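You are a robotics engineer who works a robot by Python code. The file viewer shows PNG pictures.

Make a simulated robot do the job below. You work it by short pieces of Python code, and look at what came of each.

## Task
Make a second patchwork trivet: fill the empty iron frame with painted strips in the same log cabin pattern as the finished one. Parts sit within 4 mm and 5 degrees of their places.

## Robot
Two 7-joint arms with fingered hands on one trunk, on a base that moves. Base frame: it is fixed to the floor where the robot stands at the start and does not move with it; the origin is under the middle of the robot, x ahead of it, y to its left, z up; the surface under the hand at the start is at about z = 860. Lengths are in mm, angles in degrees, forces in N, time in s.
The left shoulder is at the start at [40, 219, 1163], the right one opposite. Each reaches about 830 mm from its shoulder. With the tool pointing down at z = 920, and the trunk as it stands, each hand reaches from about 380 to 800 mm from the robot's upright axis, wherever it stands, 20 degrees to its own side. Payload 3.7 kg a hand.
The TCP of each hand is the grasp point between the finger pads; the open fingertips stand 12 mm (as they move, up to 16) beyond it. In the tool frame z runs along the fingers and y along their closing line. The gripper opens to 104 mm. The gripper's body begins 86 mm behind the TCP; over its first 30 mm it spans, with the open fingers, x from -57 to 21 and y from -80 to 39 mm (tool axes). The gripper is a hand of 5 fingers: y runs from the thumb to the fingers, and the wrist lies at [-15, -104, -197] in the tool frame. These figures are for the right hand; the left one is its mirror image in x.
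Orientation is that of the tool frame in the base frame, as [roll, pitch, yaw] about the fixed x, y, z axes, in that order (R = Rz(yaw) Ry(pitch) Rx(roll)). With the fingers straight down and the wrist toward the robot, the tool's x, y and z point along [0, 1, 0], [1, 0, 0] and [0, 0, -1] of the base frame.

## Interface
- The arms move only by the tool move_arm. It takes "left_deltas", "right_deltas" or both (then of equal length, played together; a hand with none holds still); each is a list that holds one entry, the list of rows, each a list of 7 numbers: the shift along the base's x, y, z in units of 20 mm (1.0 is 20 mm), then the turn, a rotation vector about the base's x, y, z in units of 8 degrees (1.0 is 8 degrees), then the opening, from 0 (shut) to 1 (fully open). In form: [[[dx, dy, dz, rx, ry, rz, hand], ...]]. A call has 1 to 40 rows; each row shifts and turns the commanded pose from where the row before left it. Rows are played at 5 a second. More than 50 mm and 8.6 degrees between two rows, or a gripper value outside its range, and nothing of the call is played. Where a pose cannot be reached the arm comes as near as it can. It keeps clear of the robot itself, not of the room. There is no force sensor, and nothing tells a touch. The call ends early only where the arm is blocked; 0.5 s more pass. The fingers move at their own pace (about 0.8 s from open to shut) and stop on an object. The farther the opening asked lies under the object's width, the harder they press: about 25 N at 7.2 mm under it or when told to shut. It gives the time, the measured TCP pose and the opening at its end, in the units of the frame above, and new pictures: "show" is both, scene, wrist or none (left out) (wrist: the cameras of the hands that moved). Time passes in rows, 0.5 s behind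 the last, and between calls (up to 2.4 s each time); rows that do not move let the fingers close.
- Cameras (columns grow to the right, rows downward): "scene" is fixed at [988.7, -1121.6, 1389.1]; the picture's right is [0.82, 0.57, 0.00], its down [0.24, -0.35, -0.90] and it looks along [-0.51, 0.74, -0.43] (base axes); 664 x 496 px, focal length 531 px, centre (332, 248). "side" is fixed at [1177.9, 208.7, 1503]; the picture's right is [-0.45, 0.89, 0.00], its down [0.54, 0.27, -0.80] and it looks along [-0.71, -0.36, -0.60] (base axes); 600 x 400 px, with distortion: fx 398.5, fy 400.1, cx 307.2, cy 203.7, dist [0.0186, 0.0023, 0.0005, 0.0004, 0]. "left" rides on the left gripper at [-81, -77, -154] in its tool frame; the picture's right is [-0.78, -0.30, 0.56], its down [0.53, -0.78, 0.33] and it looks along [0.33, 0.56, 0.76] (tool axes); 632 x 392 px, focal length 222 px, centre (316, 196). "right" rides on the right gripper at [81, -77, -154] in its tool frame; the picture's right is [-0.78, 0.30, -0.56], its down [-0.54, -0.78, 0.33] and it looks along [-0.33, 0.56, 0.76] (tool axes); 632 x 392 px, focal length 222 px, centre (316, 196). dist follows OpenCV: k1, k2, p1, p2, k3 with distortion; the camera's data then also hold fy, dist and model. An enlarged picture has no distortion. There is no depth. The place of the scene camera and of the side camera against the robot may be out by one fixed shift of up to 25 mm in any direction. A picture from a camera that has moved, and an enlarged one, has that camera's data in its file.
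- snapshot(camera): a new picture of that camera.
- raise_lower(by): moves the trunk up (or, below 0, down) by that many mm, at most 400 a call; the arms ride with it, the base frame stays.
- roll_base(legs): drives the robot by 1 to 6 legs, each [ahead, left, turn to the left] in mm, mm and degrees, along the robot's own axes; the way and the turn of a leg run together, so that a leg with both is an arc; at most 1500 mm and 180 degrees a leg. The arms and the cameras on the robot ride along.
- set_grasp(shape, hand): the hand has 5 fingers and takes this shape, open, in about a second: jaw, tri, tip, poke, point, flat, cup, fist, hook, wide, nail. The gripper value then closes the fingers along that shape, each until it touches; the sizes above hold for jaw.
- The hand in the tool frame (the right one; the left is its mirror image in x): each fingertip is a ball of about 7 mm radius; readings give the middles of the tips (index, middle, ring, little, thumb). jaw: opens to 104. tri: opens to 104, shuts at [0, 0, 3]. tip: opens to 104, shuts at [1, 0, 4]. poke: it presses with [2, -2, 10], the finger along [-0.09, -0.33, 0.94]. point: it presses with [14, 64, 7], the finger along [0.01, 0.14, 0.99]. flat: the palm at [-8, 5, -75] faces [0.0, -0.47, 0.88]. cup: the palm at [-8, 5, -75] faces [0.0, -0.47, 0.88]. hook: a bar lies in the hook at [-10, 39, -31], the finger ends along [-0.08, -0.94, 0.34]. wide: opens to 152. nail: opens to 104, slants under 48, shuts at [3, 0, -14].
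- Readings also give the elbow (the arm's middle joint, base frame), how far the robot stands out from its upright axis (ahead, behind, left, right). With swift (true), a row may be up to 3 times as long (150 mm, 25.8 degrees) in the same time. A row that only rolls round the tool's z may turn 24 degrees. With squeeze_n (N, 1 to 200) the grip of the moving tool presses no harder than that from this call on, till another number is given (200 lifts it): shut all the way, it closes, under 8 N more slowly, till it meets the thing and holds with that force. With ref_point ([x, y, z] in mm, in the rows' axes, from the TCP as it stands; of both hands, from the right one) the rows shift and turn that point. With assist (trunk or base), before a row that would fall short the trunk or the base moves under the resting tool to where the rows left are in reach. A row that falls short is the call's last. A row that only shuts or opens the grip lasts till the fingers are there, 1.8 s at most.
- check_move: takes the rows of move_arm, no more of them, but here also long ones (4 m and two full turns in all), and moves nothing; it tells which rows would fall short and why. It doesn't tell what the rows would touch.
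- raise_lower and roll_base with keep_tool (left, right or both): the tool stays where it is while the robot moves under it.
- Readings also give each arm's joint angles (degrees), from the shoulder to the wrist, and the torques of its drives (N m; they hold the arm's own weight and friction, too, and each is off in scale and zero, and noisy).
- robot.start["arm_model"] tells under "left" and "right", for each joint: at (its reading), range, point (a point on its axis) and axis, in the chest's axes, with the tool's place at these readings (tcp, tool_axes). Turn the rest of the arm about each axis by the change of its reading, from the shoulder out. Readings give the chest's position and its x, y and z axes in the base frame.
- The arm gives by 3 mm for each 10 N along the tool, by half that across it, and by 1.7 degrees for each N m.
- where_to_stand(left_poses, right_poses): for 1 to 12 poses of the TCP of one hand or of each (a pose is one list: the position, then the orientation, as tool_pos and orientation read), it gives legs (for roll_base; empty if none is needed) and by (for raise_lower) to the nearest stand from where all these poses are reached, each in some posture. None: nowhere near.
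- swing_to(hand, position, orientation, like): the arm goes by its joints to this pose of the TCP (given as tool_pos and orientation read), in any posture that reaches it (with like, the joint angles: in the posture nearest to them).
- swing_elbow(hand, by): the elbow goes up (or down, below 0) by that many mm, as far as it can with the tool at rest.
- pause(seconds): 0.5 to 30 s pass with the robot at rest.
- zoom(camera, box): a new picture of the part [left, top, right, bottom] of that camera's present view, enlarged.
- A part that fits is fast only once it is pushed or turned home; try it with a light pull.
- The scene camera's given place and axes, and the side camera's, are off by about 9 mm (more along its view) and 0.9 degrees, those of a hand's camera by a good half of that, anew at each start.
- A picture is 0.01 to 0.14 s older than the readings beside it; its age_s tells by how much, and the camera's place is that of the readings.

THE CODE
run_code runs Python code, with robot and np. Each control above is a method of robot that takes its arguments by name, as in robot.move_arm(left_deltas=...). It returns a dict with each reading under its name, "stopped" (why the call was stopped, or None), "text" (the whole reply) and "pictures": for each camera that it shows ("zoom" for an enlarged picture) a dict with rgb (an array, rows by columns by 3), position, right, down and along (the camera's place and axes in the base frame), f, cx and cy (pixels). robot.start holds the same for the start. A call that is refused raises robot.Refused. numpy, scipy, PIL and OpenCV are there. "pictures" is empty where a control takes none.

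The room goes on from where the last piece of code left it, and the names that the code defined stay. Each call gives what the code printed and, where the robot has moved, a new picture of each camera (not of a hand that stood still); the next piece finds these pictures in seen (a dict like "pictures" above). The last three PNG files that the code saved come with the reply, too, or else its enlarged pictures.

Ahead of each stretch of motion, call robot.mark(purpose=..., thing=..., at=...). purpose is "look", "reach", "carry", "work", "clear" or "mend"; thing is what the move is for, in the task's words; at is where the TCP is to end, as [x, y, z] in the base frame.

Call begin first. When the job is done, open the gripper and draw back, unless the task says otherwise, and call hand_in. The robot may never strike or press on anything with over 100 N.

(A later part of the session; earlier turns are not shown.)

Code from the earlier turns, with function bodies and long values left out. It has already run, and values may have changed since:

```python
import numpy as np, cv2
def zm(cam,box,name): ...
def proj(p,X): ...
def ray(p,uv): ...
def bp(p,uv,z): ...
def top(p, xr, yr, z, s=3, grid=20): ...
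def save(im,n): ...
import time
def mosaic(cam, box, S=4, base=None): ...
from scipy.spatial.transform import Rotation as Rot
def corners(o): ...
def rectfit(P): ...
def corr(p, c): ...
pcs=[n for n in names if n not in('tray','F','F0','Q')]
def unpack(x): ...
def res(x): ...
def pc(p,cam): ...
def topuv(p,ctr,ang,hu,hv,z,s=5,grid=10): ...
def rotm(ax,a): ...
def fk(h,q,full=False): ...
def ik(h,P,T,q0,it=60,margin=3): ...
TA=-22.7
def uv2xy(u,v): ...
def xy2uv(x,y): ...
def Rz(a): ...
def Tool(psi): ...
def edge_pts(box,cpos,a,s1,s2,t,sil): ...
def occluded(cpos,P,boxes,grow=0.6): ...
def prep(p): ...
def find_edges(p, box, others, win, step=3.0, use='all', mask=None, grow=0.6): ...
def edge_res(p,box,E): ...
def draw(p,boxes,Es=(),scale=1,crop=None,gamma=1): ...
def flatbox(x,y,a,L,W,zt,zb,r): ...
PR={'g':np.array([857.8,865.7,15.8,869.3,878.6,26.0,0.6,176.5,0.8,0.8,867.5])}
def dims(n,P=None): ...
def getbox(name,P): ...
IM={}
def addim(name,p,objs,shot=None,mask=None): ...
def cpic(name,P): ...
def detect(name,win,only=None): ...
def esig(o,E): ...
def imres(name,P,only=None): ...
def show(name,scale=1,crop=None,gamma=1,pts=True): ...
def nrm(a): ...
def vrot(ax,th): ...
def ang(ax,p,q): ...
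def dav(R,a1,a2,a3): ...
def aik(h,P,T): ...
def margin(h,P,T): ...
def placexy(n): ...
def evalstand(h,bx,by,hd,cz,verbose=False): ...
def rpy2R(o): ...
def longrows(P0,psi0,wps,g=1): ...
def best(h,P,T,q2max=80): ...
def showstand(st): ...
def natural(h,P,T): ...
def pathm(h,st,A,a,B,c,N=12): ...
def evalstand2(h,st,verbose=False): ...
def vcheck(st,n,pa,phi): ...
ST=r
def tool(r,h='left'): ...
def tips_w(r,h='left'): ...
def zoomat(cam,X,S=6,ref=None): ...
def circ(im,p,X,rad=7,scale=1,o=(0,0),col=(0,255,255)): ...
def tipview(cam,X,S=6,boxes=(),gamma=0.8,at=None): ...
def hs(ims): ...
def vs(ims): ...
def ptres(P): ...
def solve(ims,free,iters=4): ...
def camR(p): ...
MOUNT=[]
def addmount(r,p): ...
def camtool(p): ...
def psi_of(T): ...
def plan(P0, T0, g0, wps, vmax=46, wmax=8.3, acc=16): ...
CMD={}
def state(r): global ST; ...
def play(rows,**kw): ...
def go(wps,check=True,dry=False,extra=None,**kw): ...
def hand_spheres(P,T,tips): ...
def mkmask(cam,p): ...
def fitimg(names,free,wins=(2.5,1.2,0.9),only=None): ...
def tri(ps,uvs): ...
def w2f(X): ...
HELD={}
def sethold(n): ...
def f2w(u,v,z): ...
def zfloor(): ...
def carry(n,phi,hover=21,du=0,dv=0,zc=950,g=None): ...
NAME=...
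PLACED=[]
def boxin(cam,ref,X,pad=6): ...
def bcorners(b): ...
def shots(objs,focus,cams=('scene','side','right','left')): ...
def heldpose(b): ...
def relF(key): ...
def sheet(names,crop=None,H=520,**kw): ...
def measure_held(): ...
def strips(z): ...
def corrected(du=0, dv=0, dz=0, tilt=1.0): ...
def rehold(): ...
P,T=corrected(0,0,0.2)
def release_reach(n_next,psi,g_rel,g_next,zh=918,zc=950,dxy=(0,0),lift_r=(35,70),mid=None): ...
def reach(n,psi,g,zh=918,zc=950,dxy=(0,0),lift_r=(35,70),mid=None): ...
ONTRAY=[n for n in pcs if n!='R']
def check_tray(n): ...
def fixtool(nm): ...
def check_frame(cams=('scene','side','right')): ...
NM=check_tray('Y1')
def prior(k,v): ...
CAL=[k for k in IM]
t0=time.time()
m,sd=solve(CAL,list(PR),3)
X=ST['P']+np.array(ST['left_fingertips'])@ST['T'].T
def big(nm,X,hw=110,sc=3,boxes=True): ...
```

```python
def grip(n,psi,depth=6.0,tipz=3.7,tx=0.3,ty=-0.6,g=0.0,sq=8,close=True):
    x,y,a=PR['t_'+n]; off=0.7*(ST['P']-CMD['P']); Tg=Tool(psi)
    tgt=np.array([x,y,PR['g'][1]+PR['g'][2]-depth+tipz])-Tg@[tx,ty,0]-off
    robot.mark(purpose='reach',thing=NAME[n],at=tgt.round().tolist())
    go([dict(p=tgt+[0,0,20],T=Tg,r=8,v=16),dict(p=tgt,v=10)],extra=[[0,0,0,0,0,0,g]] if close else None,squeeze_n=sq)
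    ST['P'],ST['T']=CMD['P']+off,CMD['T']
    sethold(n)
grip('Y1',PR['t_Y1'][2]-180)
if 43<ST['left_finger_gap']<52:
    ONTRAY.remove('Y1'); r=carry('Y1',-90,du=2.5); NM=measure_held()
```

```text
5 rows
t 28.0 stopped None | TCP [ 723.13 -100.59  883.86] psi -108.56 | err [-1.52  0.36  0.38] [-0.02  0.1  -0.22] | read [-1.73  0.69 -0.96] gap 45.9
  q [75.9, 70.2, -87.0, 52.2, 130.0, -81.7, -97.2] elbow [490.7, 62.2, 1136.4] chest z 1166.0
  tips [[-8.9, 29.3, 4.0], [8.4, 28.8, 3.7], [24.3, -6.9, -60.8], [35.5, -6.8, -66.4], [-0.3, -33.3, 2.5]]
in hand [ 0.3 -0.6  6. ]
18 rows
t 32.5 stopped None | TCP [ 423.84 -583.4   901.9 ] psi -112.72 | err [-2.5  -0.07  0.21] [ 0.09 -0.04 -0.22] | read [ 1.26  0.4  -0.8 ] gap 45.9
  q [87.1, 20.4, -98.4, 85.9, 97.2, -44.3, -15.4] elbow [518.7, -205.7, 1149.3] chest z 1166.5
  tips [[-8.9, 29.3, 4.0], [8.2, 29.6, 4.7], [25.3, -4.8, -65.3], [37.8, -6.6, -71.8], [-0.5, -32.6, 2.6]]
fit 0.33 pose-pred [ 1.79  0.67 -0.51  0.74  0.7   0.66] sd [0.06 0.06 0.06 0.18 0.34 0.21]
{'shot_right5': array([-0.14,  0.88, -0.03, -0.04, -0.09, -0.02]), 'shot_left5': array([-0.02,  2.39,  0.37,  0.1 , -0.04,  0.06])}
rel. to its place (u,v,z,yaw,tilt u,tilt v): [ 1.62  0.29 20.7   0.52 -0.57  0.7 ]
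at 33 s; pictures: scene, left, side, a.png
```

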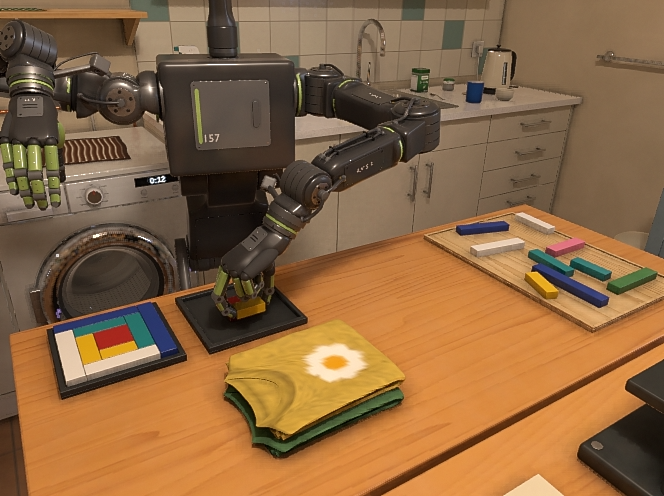

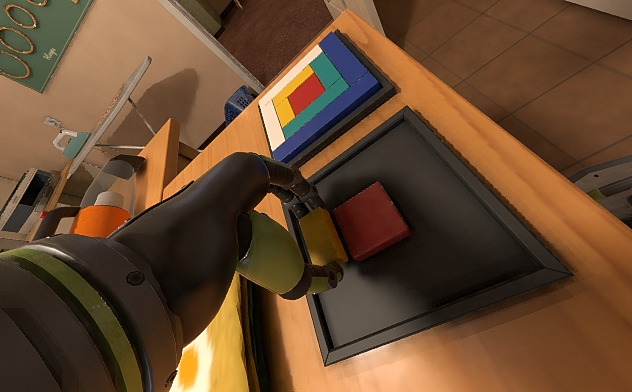

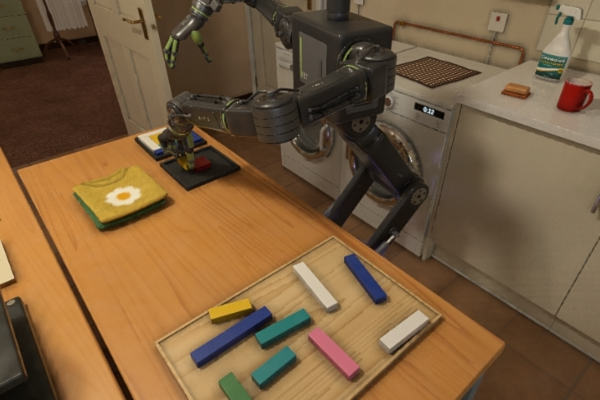

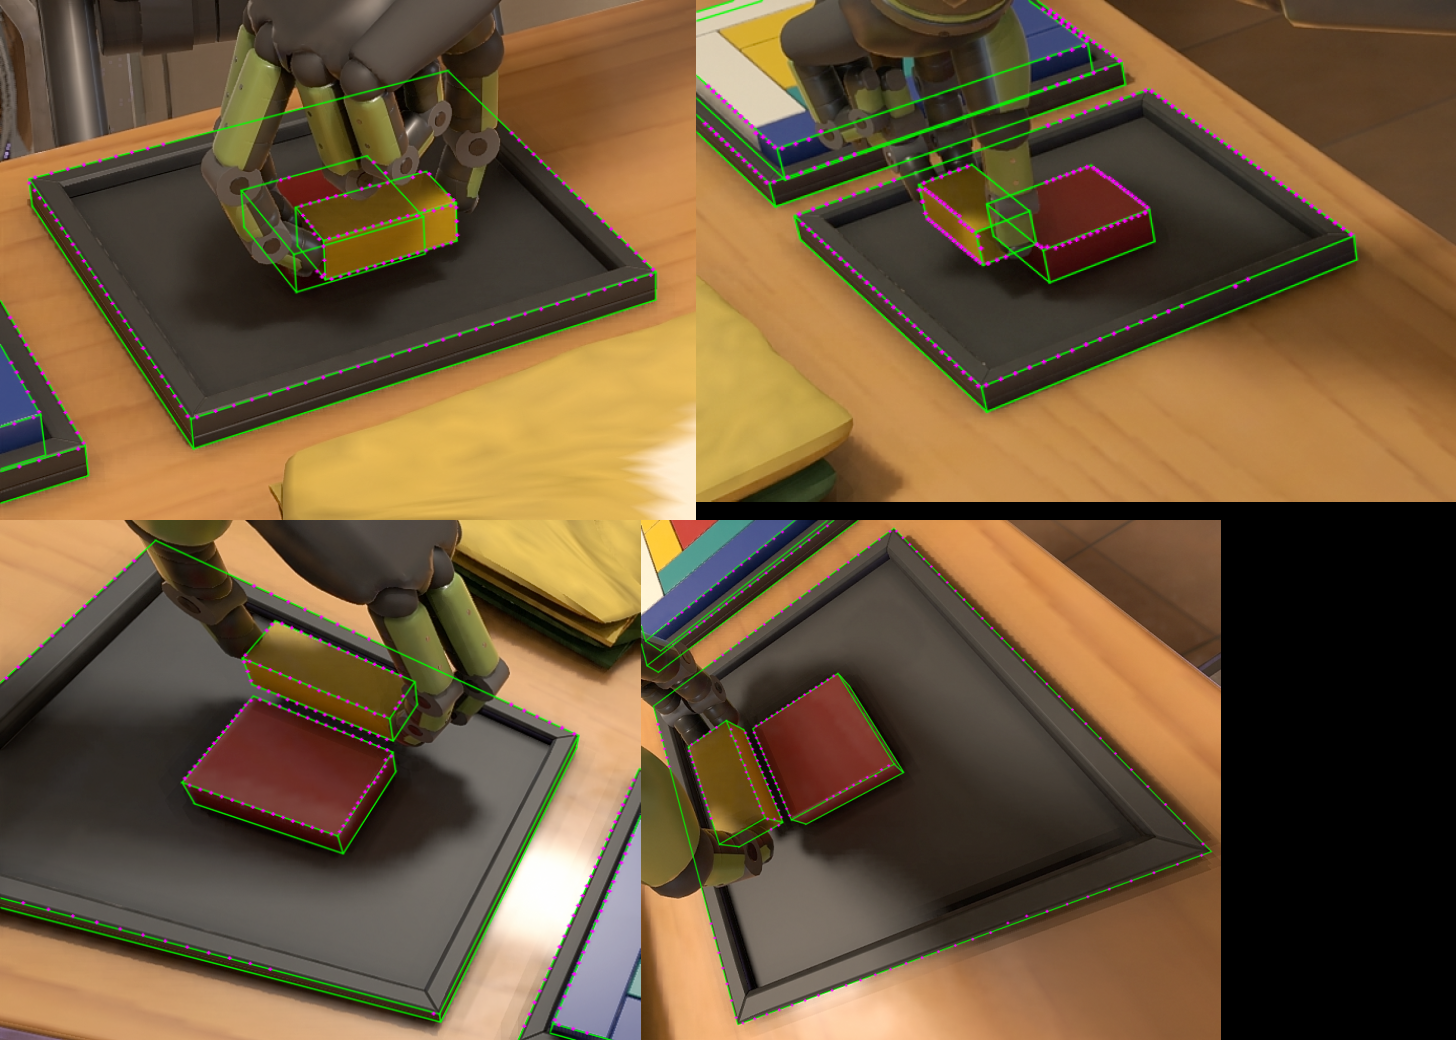

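```python
def lower(fin,out,dz=0.0,zk=5.0,tilt=0.7):
    rehold(); n=HELD['n']
    P1,T=corrected(fin[0]+out[0],fin[1]+out[1],17.5,tilt); P2,_=corrected(fin[0]+out[0],fin[1]+out[1],zk,tilt); P3,_=corrected(fin[0],fin[1],dz,tilt)
    robot.mark(purpose='carry',thing=NAME[n],at=P3.round().tolist())
    return go([dict(p=P1,T=T,r=1.5,v=5),dict(p=P2,r=2,v=7),dict(p=P3,v=3.5)])
r=lower((-0.3,-0.4),(1.8,0)); NM=measure_held()
rows=[]
for im in('lB','dB','sB','rB'):
    rows.append(hs([np.pad(topuv(cpic(im,PR),uv2xy(800,128),TA,8,22,PR['g'][1]+h,s=8,grid=0),((0,4),(0,6),(0,0))) for h in(0,3,5,7)]))
save(vs(rows),'b')
```

```text
5 rows
t 33.9 stopped None | TCP [ 422.61 -582.13  880.2 ] psi -113.26 | err [-1.62  1.11 -0.79] [-0.11 -0.08 -0.24] | read [-0.91 -1.67  0.6 ] gap 45.9
  q [85.2, 19.8, -99.3, 85.3, 95.0, -42.8, -15.6] elbow [519.7, -211.3, 1135.9] chest z 1166.5
  tips [[-8.9, 29.3, 4.0], [8.2, 29.6, 4.7], [25.3, -4.8, -65.3], [37.8, -6.6, -71.8], [-0.5, -32.6, 2.6]]
fit 0.36 pose-pred [-1.26 -1.69  1.33  0.1   1.38 -0.75] sd [0.07 0.07 0.07 0.21 0.39 0.22]
{'shot_right6': array([-0.17,  0.92, -0.13, -0.02, -0.07, -0.03]), 'shot_left6': array([-1.  ,  0.14,  0.37,  0.14, -0.1 , -0.01])}
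rel. to its place (u,v,z,yaw,tilt u,tilt v): [-0.44 -1.05  0.35  0.07  0.41  1.47]
at 34 s; pictures: scene, left, side, a.png, b.png
```

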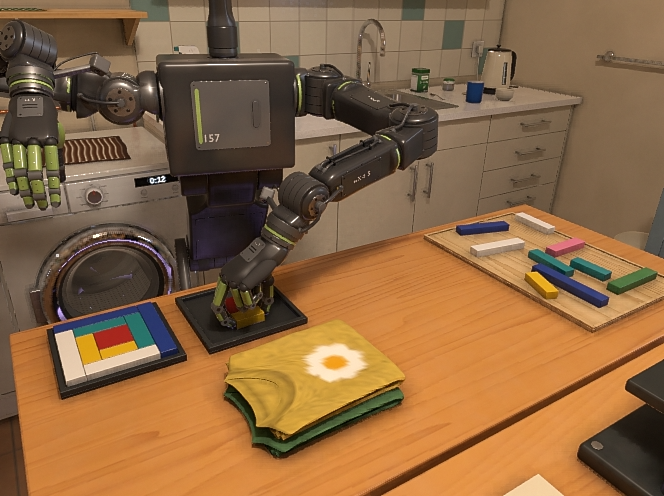

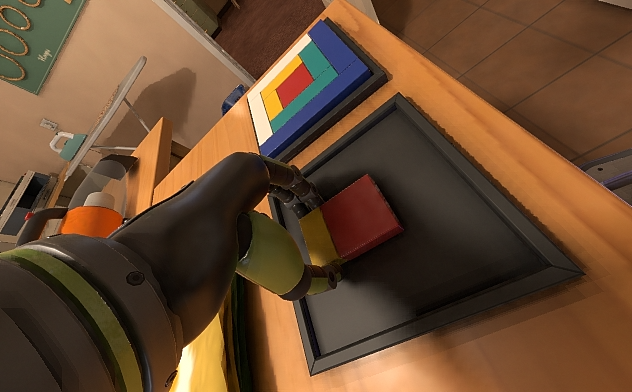

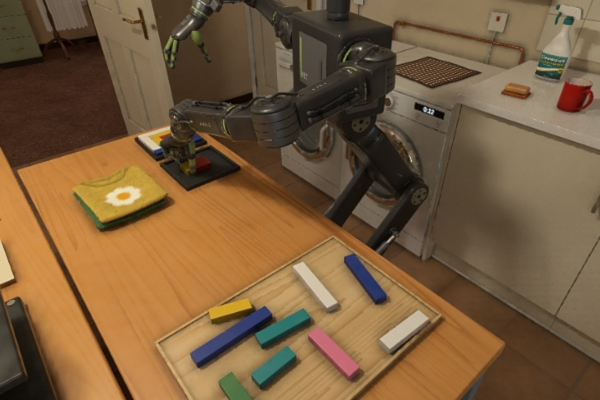

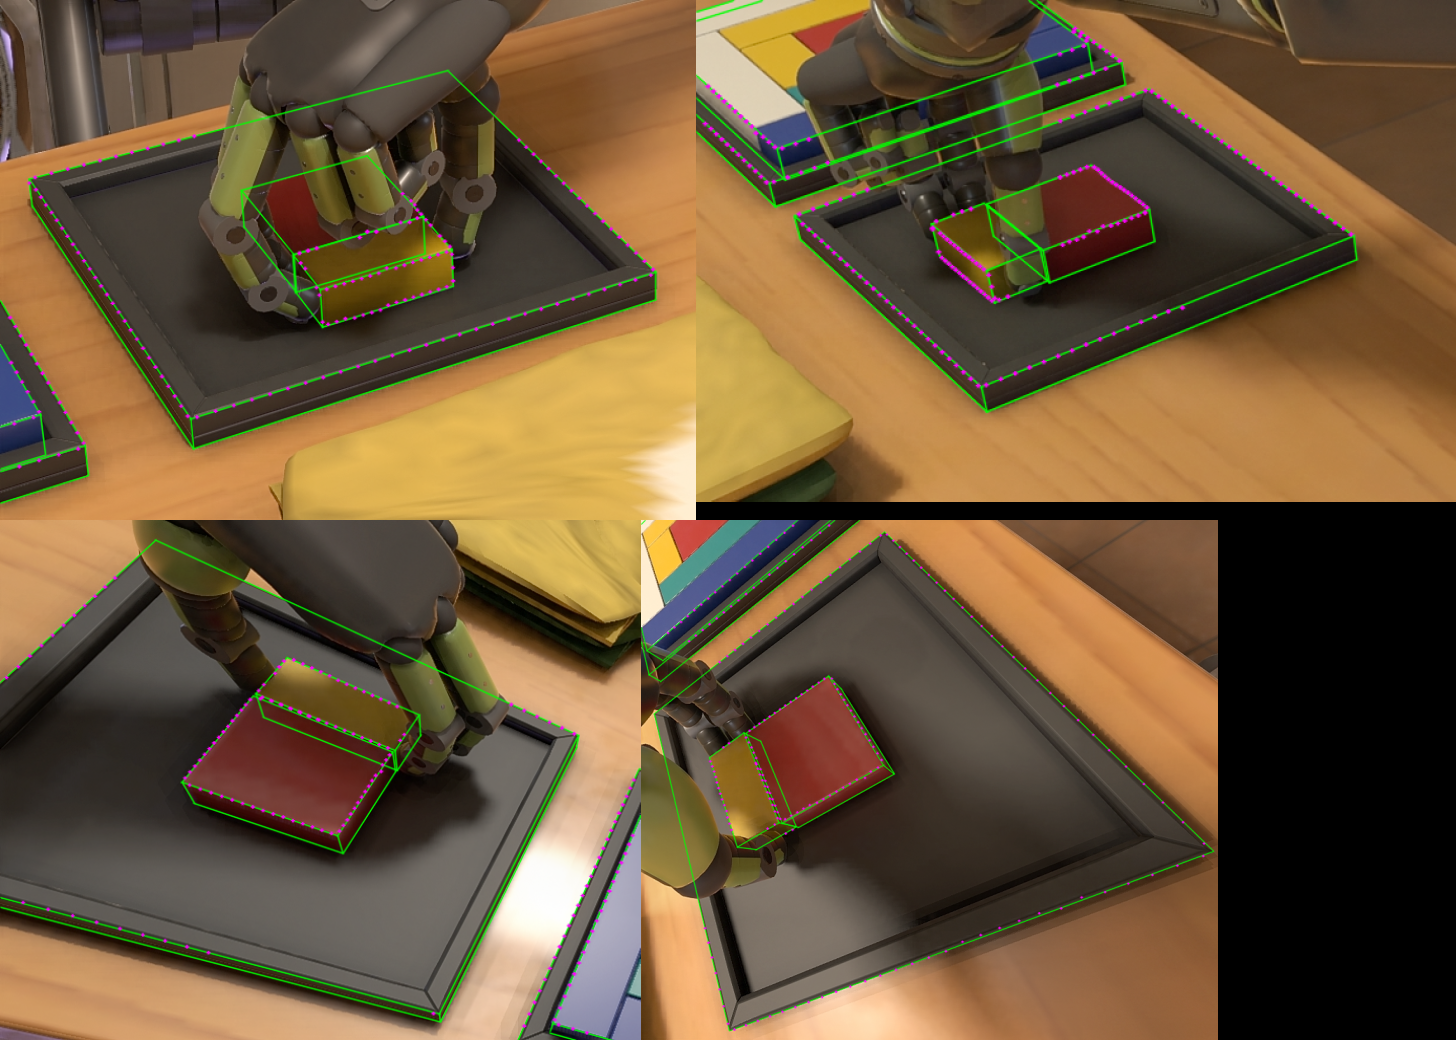

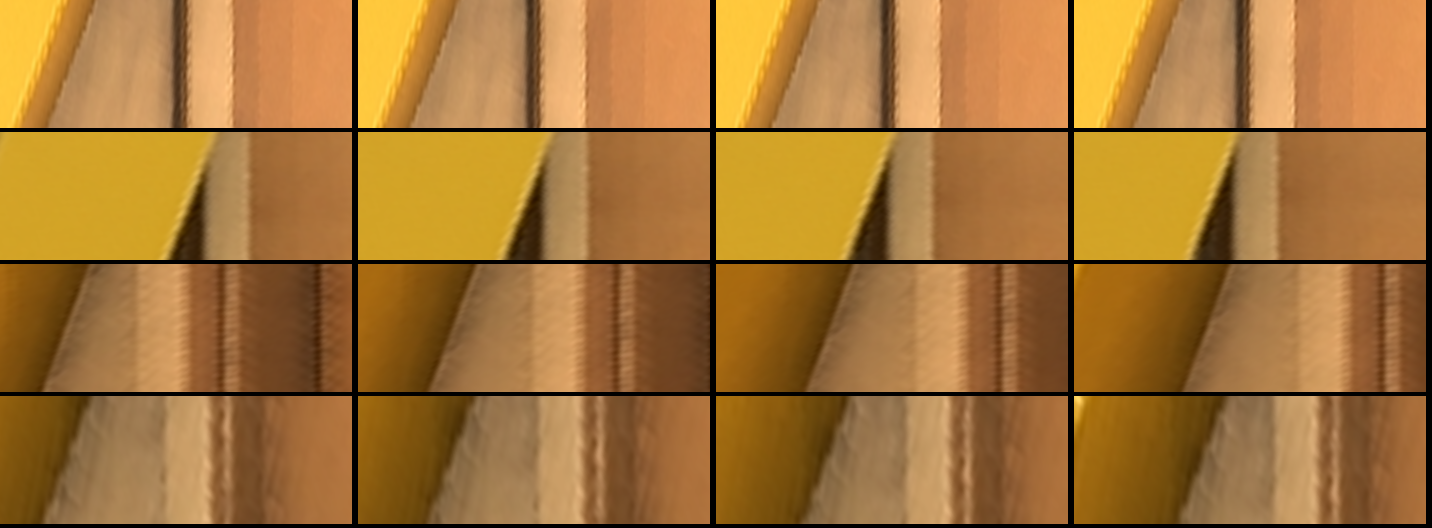

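```python
r=release_reach('Y2',PR['t_Y2'][2],0.62,0.87)
NM=check_tray('Y2'); NF=check_frame()
```

```text
t 35.2 stopped None | TCP [ 421.76 -582.11  880.19] psi -113.32 | err [-2.47  1.14 -0.79] [-0.11 -0.16 -0.29] | read [ 1.74 -0.19 -0.89] gap 64.3
  q [85.1, 19.8, -99.3, 85.3, 95.0, -42.7, -15.6] elbow [516.4, -209.1, 1135.7] chest z 1166.5
  tips [[-9.4, 39.3, 3.7], [7.6, 39.6, 4.4], [25.2, -7.4, -58.4], [37.1, -7.7, -64.4], [-0.4, -40.0, 2.5]]
18 rows
t 39.3 stopped None | TCP [ 789.59 -160.67  918.97] psi -43.73 | err [-3.76  1.66  0.97] [ 0.18  0.18 -0.28] | read [-0.29 -0.53 -1.27] gap 89.4
  q [93.6, 73.9, -104.0, 74.9, 100.0, -43.6, -10.2] elbow [484.2, 77.1, 1163.8] chest z 1163.5
  tips [[-8.2, 52.2, 3.6], [8.8, 52.4, 4.8], [25.2, -7.2, -54.5], [37.1, -8.7, -62.1], [0.1, -52.5, 3.5]]
fit 0.41 pts 195 moved [0.09 0.06 0.02] shot [-0.34  0.33  1.11  0.06 -0.05 -0.02]
TCP fitted [ 790.67 -160.55  918.34] err [-2.68  1.79  0.34] [ 0.13  0.11 -0.29]
frame moved [-0.01 -0.03  0.02] fit 0.33
   R [ 0.4  -0.6   0.15]
   Y1 [-0.27 -1.06 -0.16]
at 39 s; pictures: scene, left, side, a.png, b.png
```

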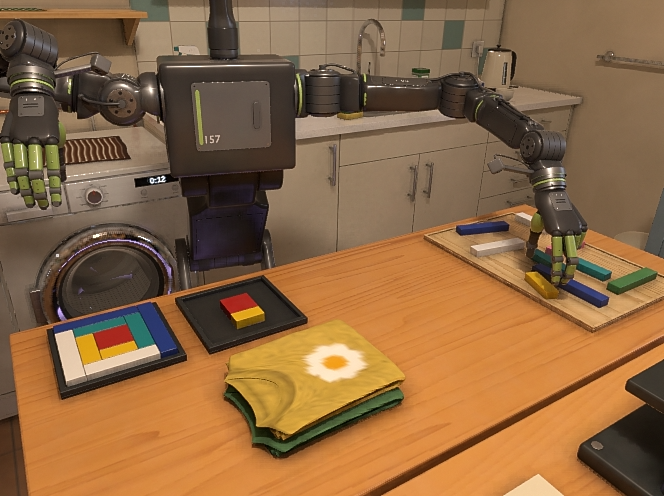

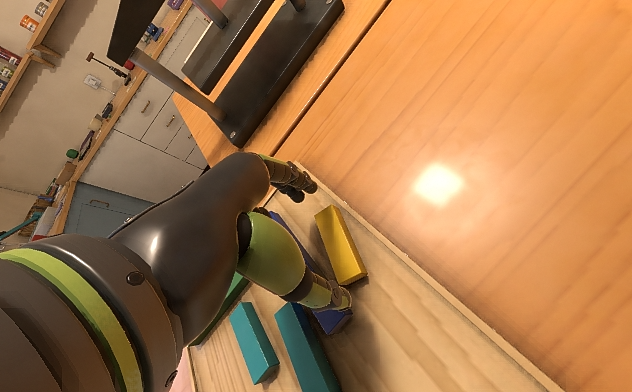

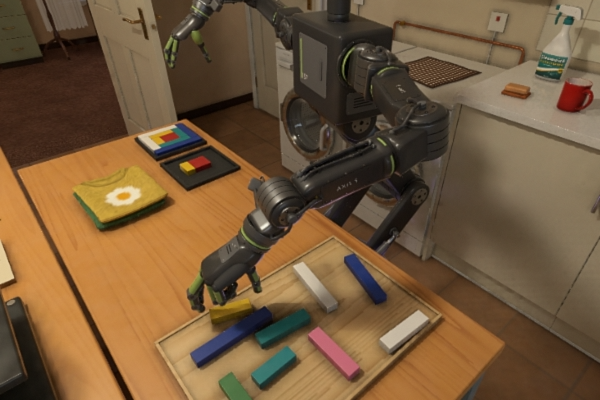

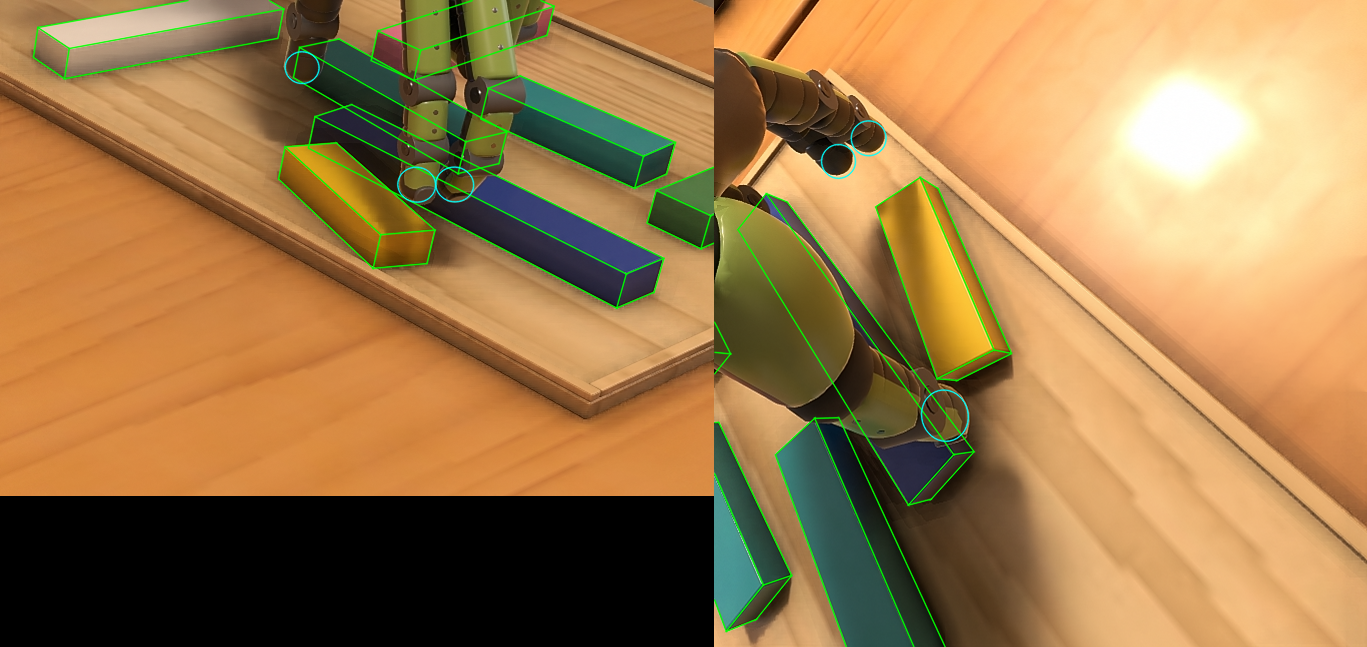

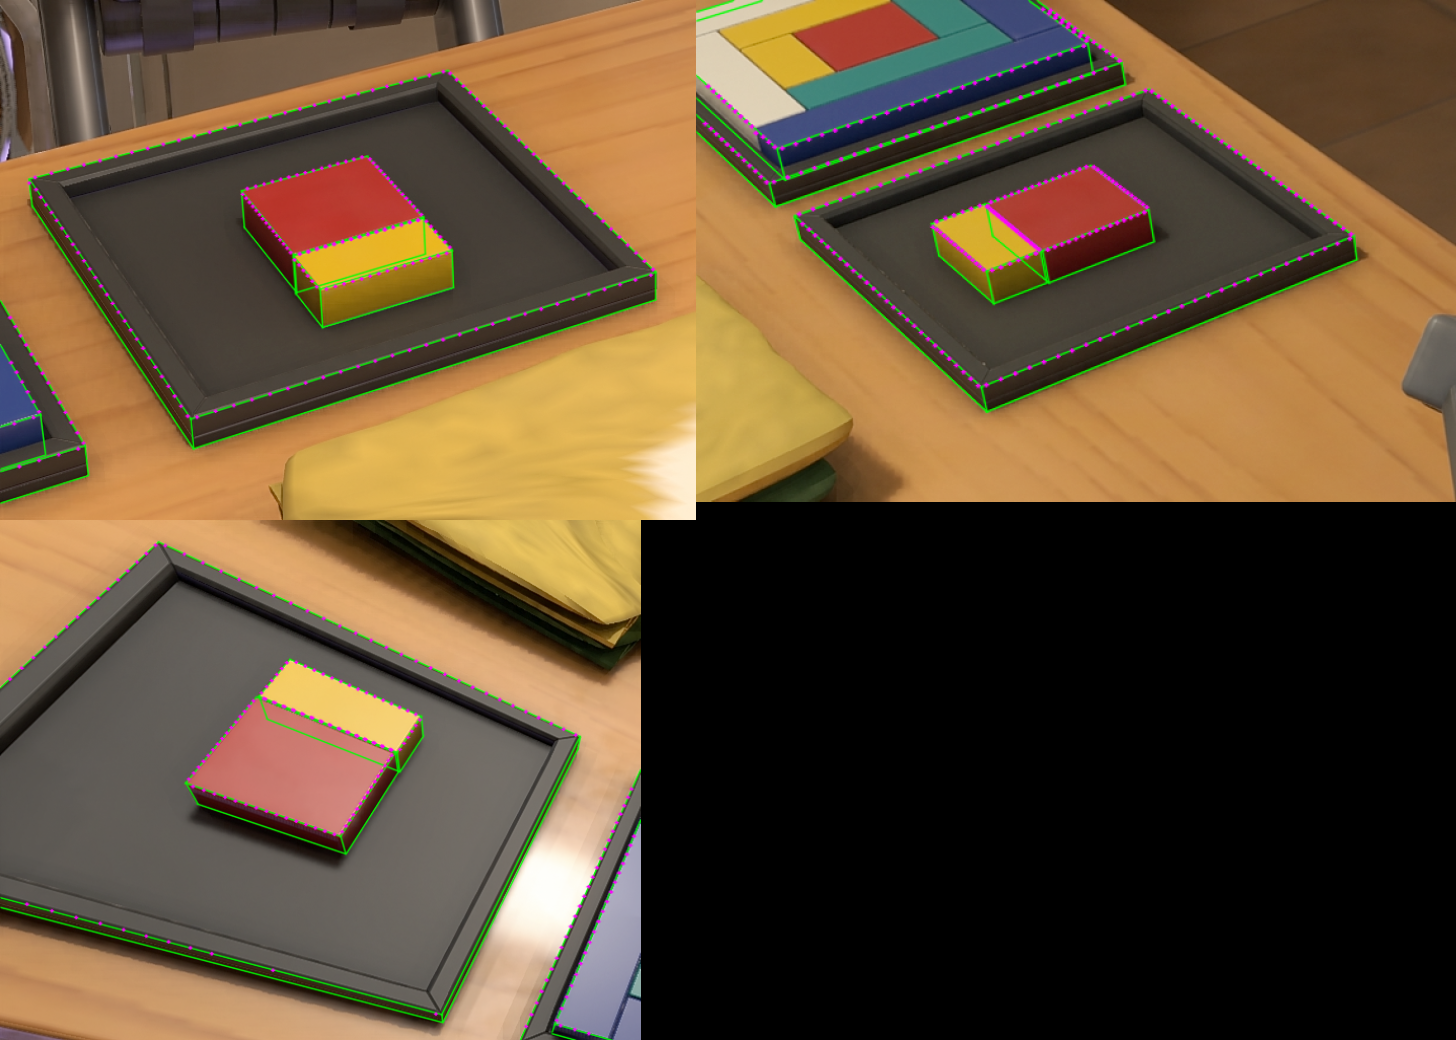

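```python
def sync(): CMD['P']=ST['P'].copy(); CMD['T']=ST['T'].copy()
def grip(n,psi,depth=5.5,tipz=3.7,tx=0.3,ty=-0.5,g=0.0,sq=6,close=True,Tg=None):
    sync(); x,y,a=PR['t_'+n]; Tg=Tool(psi) if Tg is None else Tg
    tgt=np.array([x,y,PR['g'][1]+PR['g'][2]-depth])-Tg@[tx,ty,tipz]
    robot.mark(purpose='reach',thing=NAME[n],at=tgt.round().tolist())
    go([dict(p=tgt+[0,0,20],T=Tg,r=8,v=16),dict(p=tgt,v=10)],extra=[[0,0,0,0,0,0,g]] if close else None,squeeze_n=sq)
    ST['P'],ST['T']=CMD['P'],CMD['T']
    sethold(n)
grip('Y2',PR['t_Y2'][2],depth=5)
if 70<ST['left_finger_gap']<78:
    ONTRAY.remove('Y2'); r=carry('Y2',0,dv=-2.5); NM=measure_held()
```

```text
5 rows
t 42.3 stopped None | TCP [ 794.76 -163.35  883.47] psi -43.24 | err [ 1.17 -0.51 -1.01] [0.11 0.08 0.18] | read [0.74 0.75 0.03] gap 74.8
  q [88.5, 72.0, -104.1, 72.3, 101.3, -38.7, -11.2] elbow [485.5, 67.3, 1154.3] chest z 1163.5
  tips [[-9.2, 45.2, 3.4], [9.5, 45.1, 4.2], [24.7, -7.4, -63.7], [36.6, -7.1, -69.1], [0.6, -43.7, 3.0]]
in hand [ 0.3 -0.5  7. ]
19 rows
t 47.2 stopped None | TCP [ 385.51 -612.58  903.07] psi -22.33 | err [ 0.57 -1.77  0.38] [ 0.13 -0.27  0.17] | read [ 0.59  0.68 -0.67] gap 73.2
  q [85.4, -2.7, -96.9, 87.8, 49.8, -93.5, 105.8] elbow [453.0, -313.8, 1135.3] chest z 1162.6
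  tips [[-9.2, 45.2, 3.4], [9.5, 45.1, 4.2], [25.4, -3.7, -65.8], [36.8, -5.8, -70.5], [1.2, -44.2, 3.8]]
fit 0.32 pose-pred [ 0.85 -3.09 -0.47 -0.65 -0.82  0.26] sd [0.09 0.07 0.08 0.13 0.39 0.18]
{'shot_right9': array([-0.16, -0.72,  1.07, -0.14, -0.02,  0.05]), 'shot_left9': array([1.21, 0.49, 0.65, 0.03, 0.03, 0.01])}
rel. to its place (u,v,z,yaw,tilt u,tilt v): [ 3.19 -6.42 20.91 -0.48 -0.6   0.06]
at 47 s; pictures: scene, left, side, a.png
```

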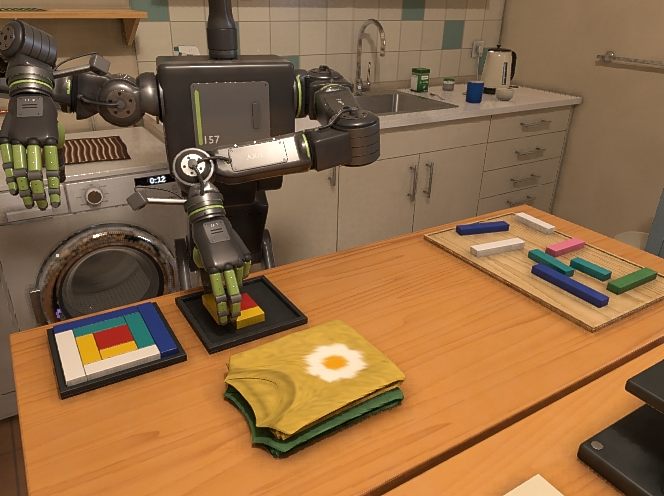

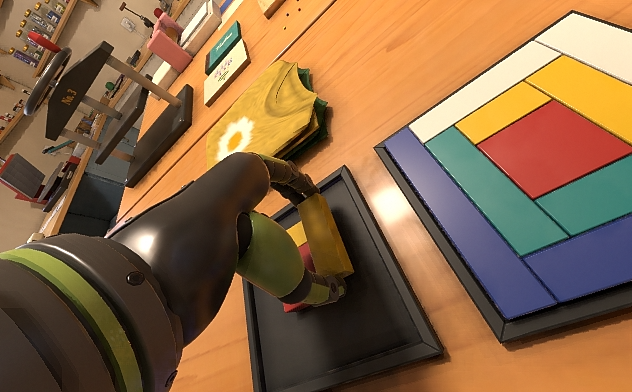

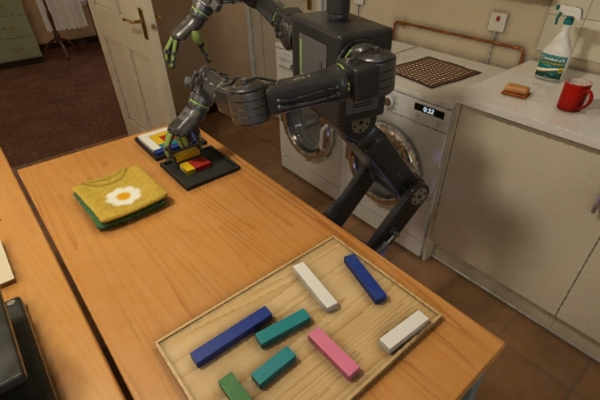

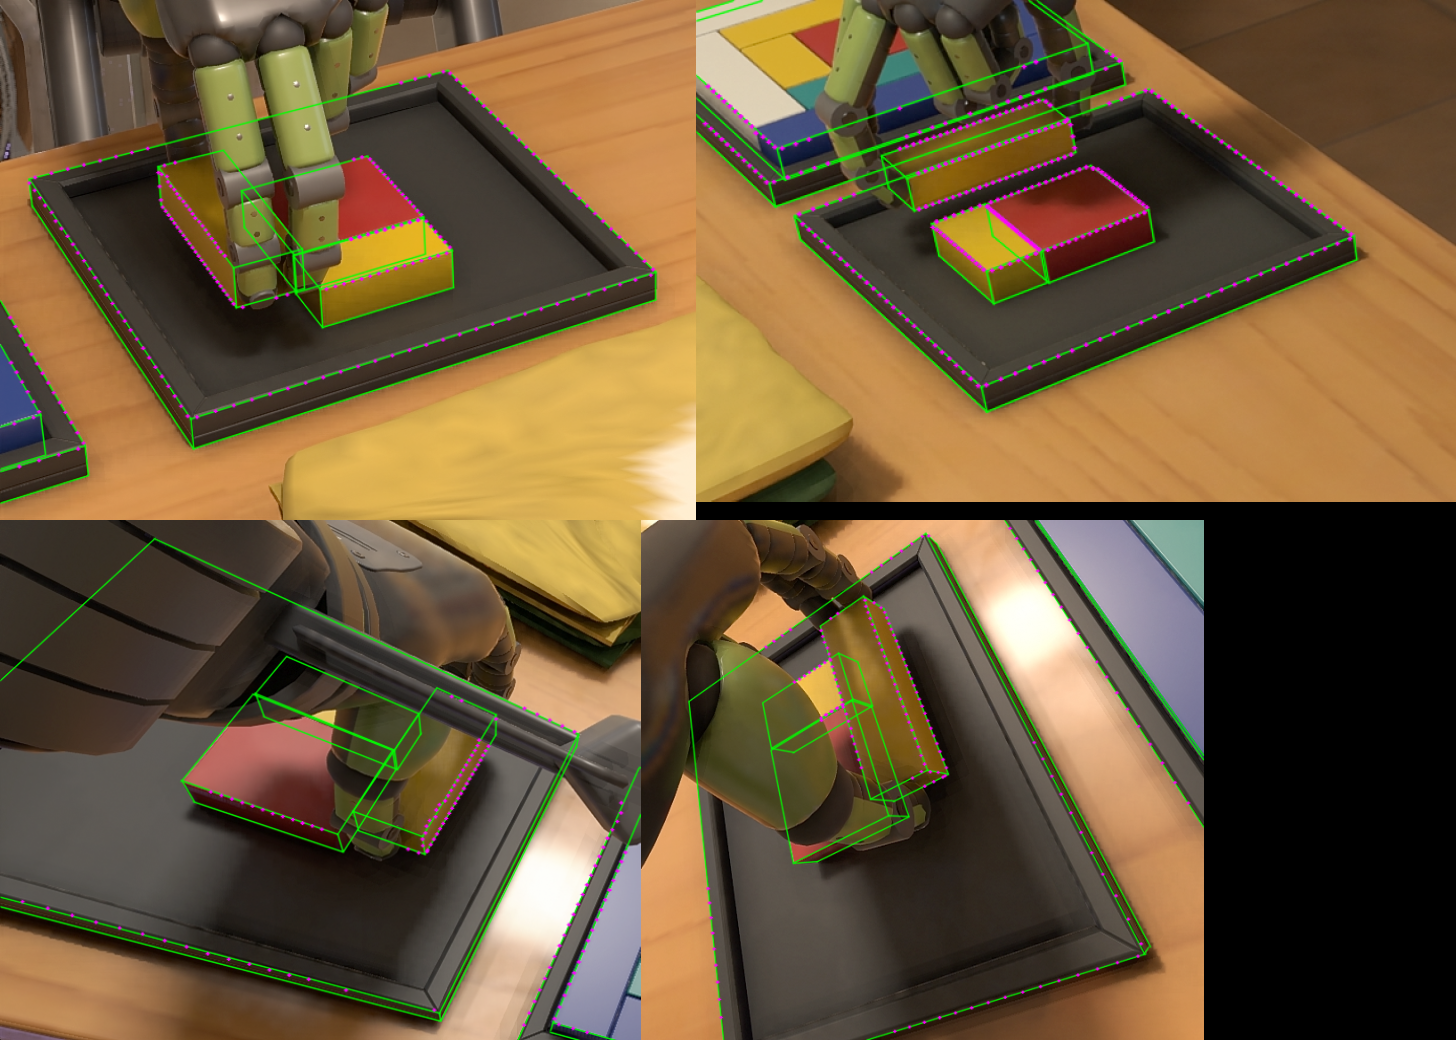

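```python
r=lower((-0.1,0.2),(0,-2.5)); NM=measure_held()
```

```text
5 rows
t 48.6 stopped None | TCP [ 385.32 -606.17  880.1 ] psi -21.79 | err [ 0.96 -2.67 -1.7 ] [-0.29 -0.06  0.24] | read [-0.02  1.57  0.1 ] gap 71.9
  q [80.6, -1.7, -95.8, 88.5, 44.9, -94.8, 105.7] elbow [454.4, -308.4, 1109.5] chest z 1165.3
  tips [[-8.7, 45.3, 4.3], [9.5, 45.1, 4.2], [25.4, -3.7, -65.8], [36.8, -5.8, -70.5], [-0.8, -43.7, 3.5]]
fit 0.33 pose-pred [ 0.29  0.82  2.45  0.45  0.86 -0.3 ] sd [0.1  0.09 0.11 0.14 0.47 0.23]
{'shot_right10': array([-0.13, -0.1 ,  0.34, -0.01,  0.06,  0.05]), 'shot_left10': array([-0.57,  0.39, -0.47,  0.04, -0.09, -0.  ])}
rel. to its place (u,v,z,yaw,tilt u,tilt v): [ 0.55  0.31  0.4   0.51  0.22 -0.25]
at 49 s; pictures: scene, left, side, a.png
```

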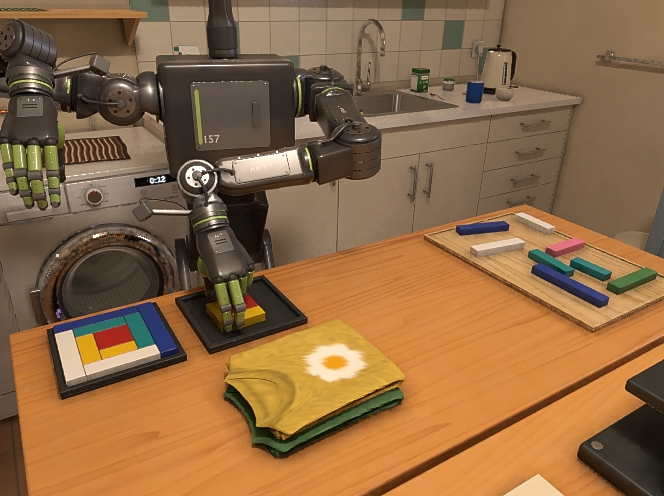

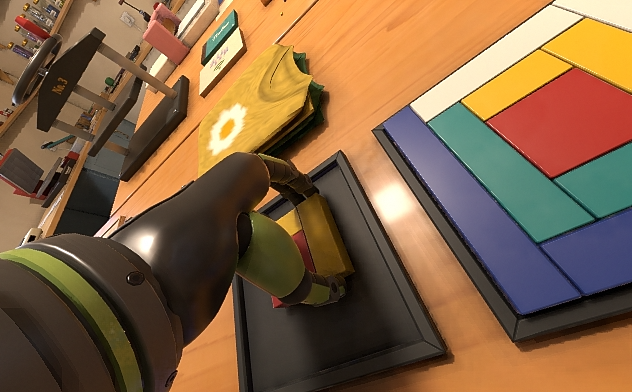

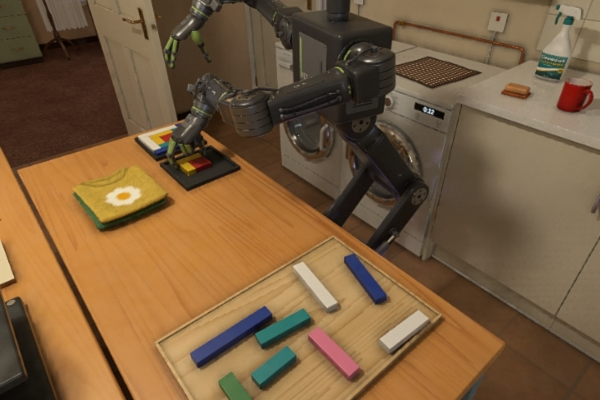

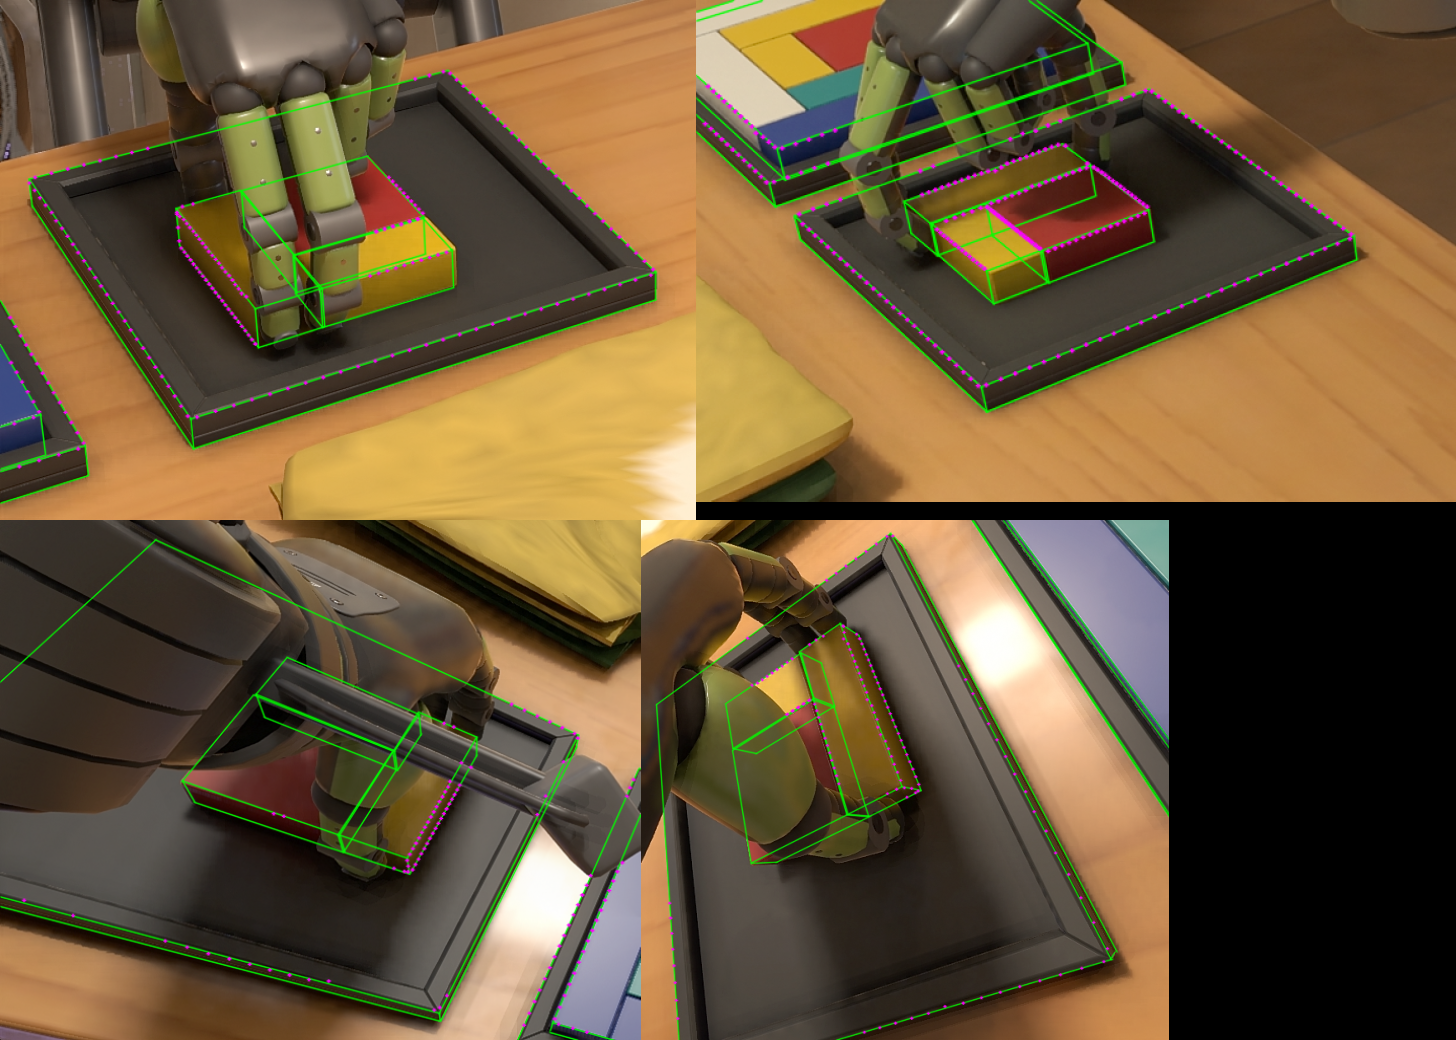

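```python
r=release_reach('T1',PR['t_T1'][2],0.85,0.83)
NM=check_tray('T1'); NF=check_frame()
```

```text
t 49.9 stopped None | TCP [ 385.05 -606.23  880.41] psi -21.79 | err [ 0.69 -2.74 -1.39] [-0.29 -0.07  0.23] | read [-0.05  1.53  0.09] gap 87.4
  q [80.6, -1.7, -95.8, 88.5, 44.9, -94.8, 105.7] elbow [453.8, -307.4, 1108.5] chest z 1165.3
  tips [[-7.9, 50.1, 3.7], [9.5, 50.8, 4.3], [24.3, -7.0, -56.4], [36.0, -8.2, -63.6], [-0.2, -52.5, 2.7]]
22 rows
t 55.5 stopped None | TCP [855.77 -31.7  916.43] psi -21.04 | err [ 1.09 -1.82 -1.57] [ 0.09 -0.09 -0.2 ] | read [0.43 0.1  0.47] gap 85.5
  q [80.8, 74.9, -87.6, 55.5, 95.3, -46.4, -6.1] elbow [477.2, 81.3, 1148.6] chest z 1162.1
  tips [[-7.5, 49.6, 4.3], [8.7, 49.9, 4.5], [24.2, -7.0, -55.9], [37.4, -8.3, -62.0], [0.0, -51.1, 3.0]]
fit 0.39 pts 182 moved [-0.08  0.09 -0.08] shot [-0.79  0.39 -0.46 -0.03  0.01 -0.09]
TCP fitted [855.59 -30.95 917.02] err [ 0.91 -1.07 -0.98] [ 0.04 -0.07 -0.11]
frame moved [-0.01  0.    0.02] fit 0.36
   R [ 0.34 -0.05  0.93]
   Y1 [-0.47 -0.79  0.78]
   Y2 [0.37 0.38 0.26]
at 56 s; pictures: scene, left, side, a.png, b.png
```

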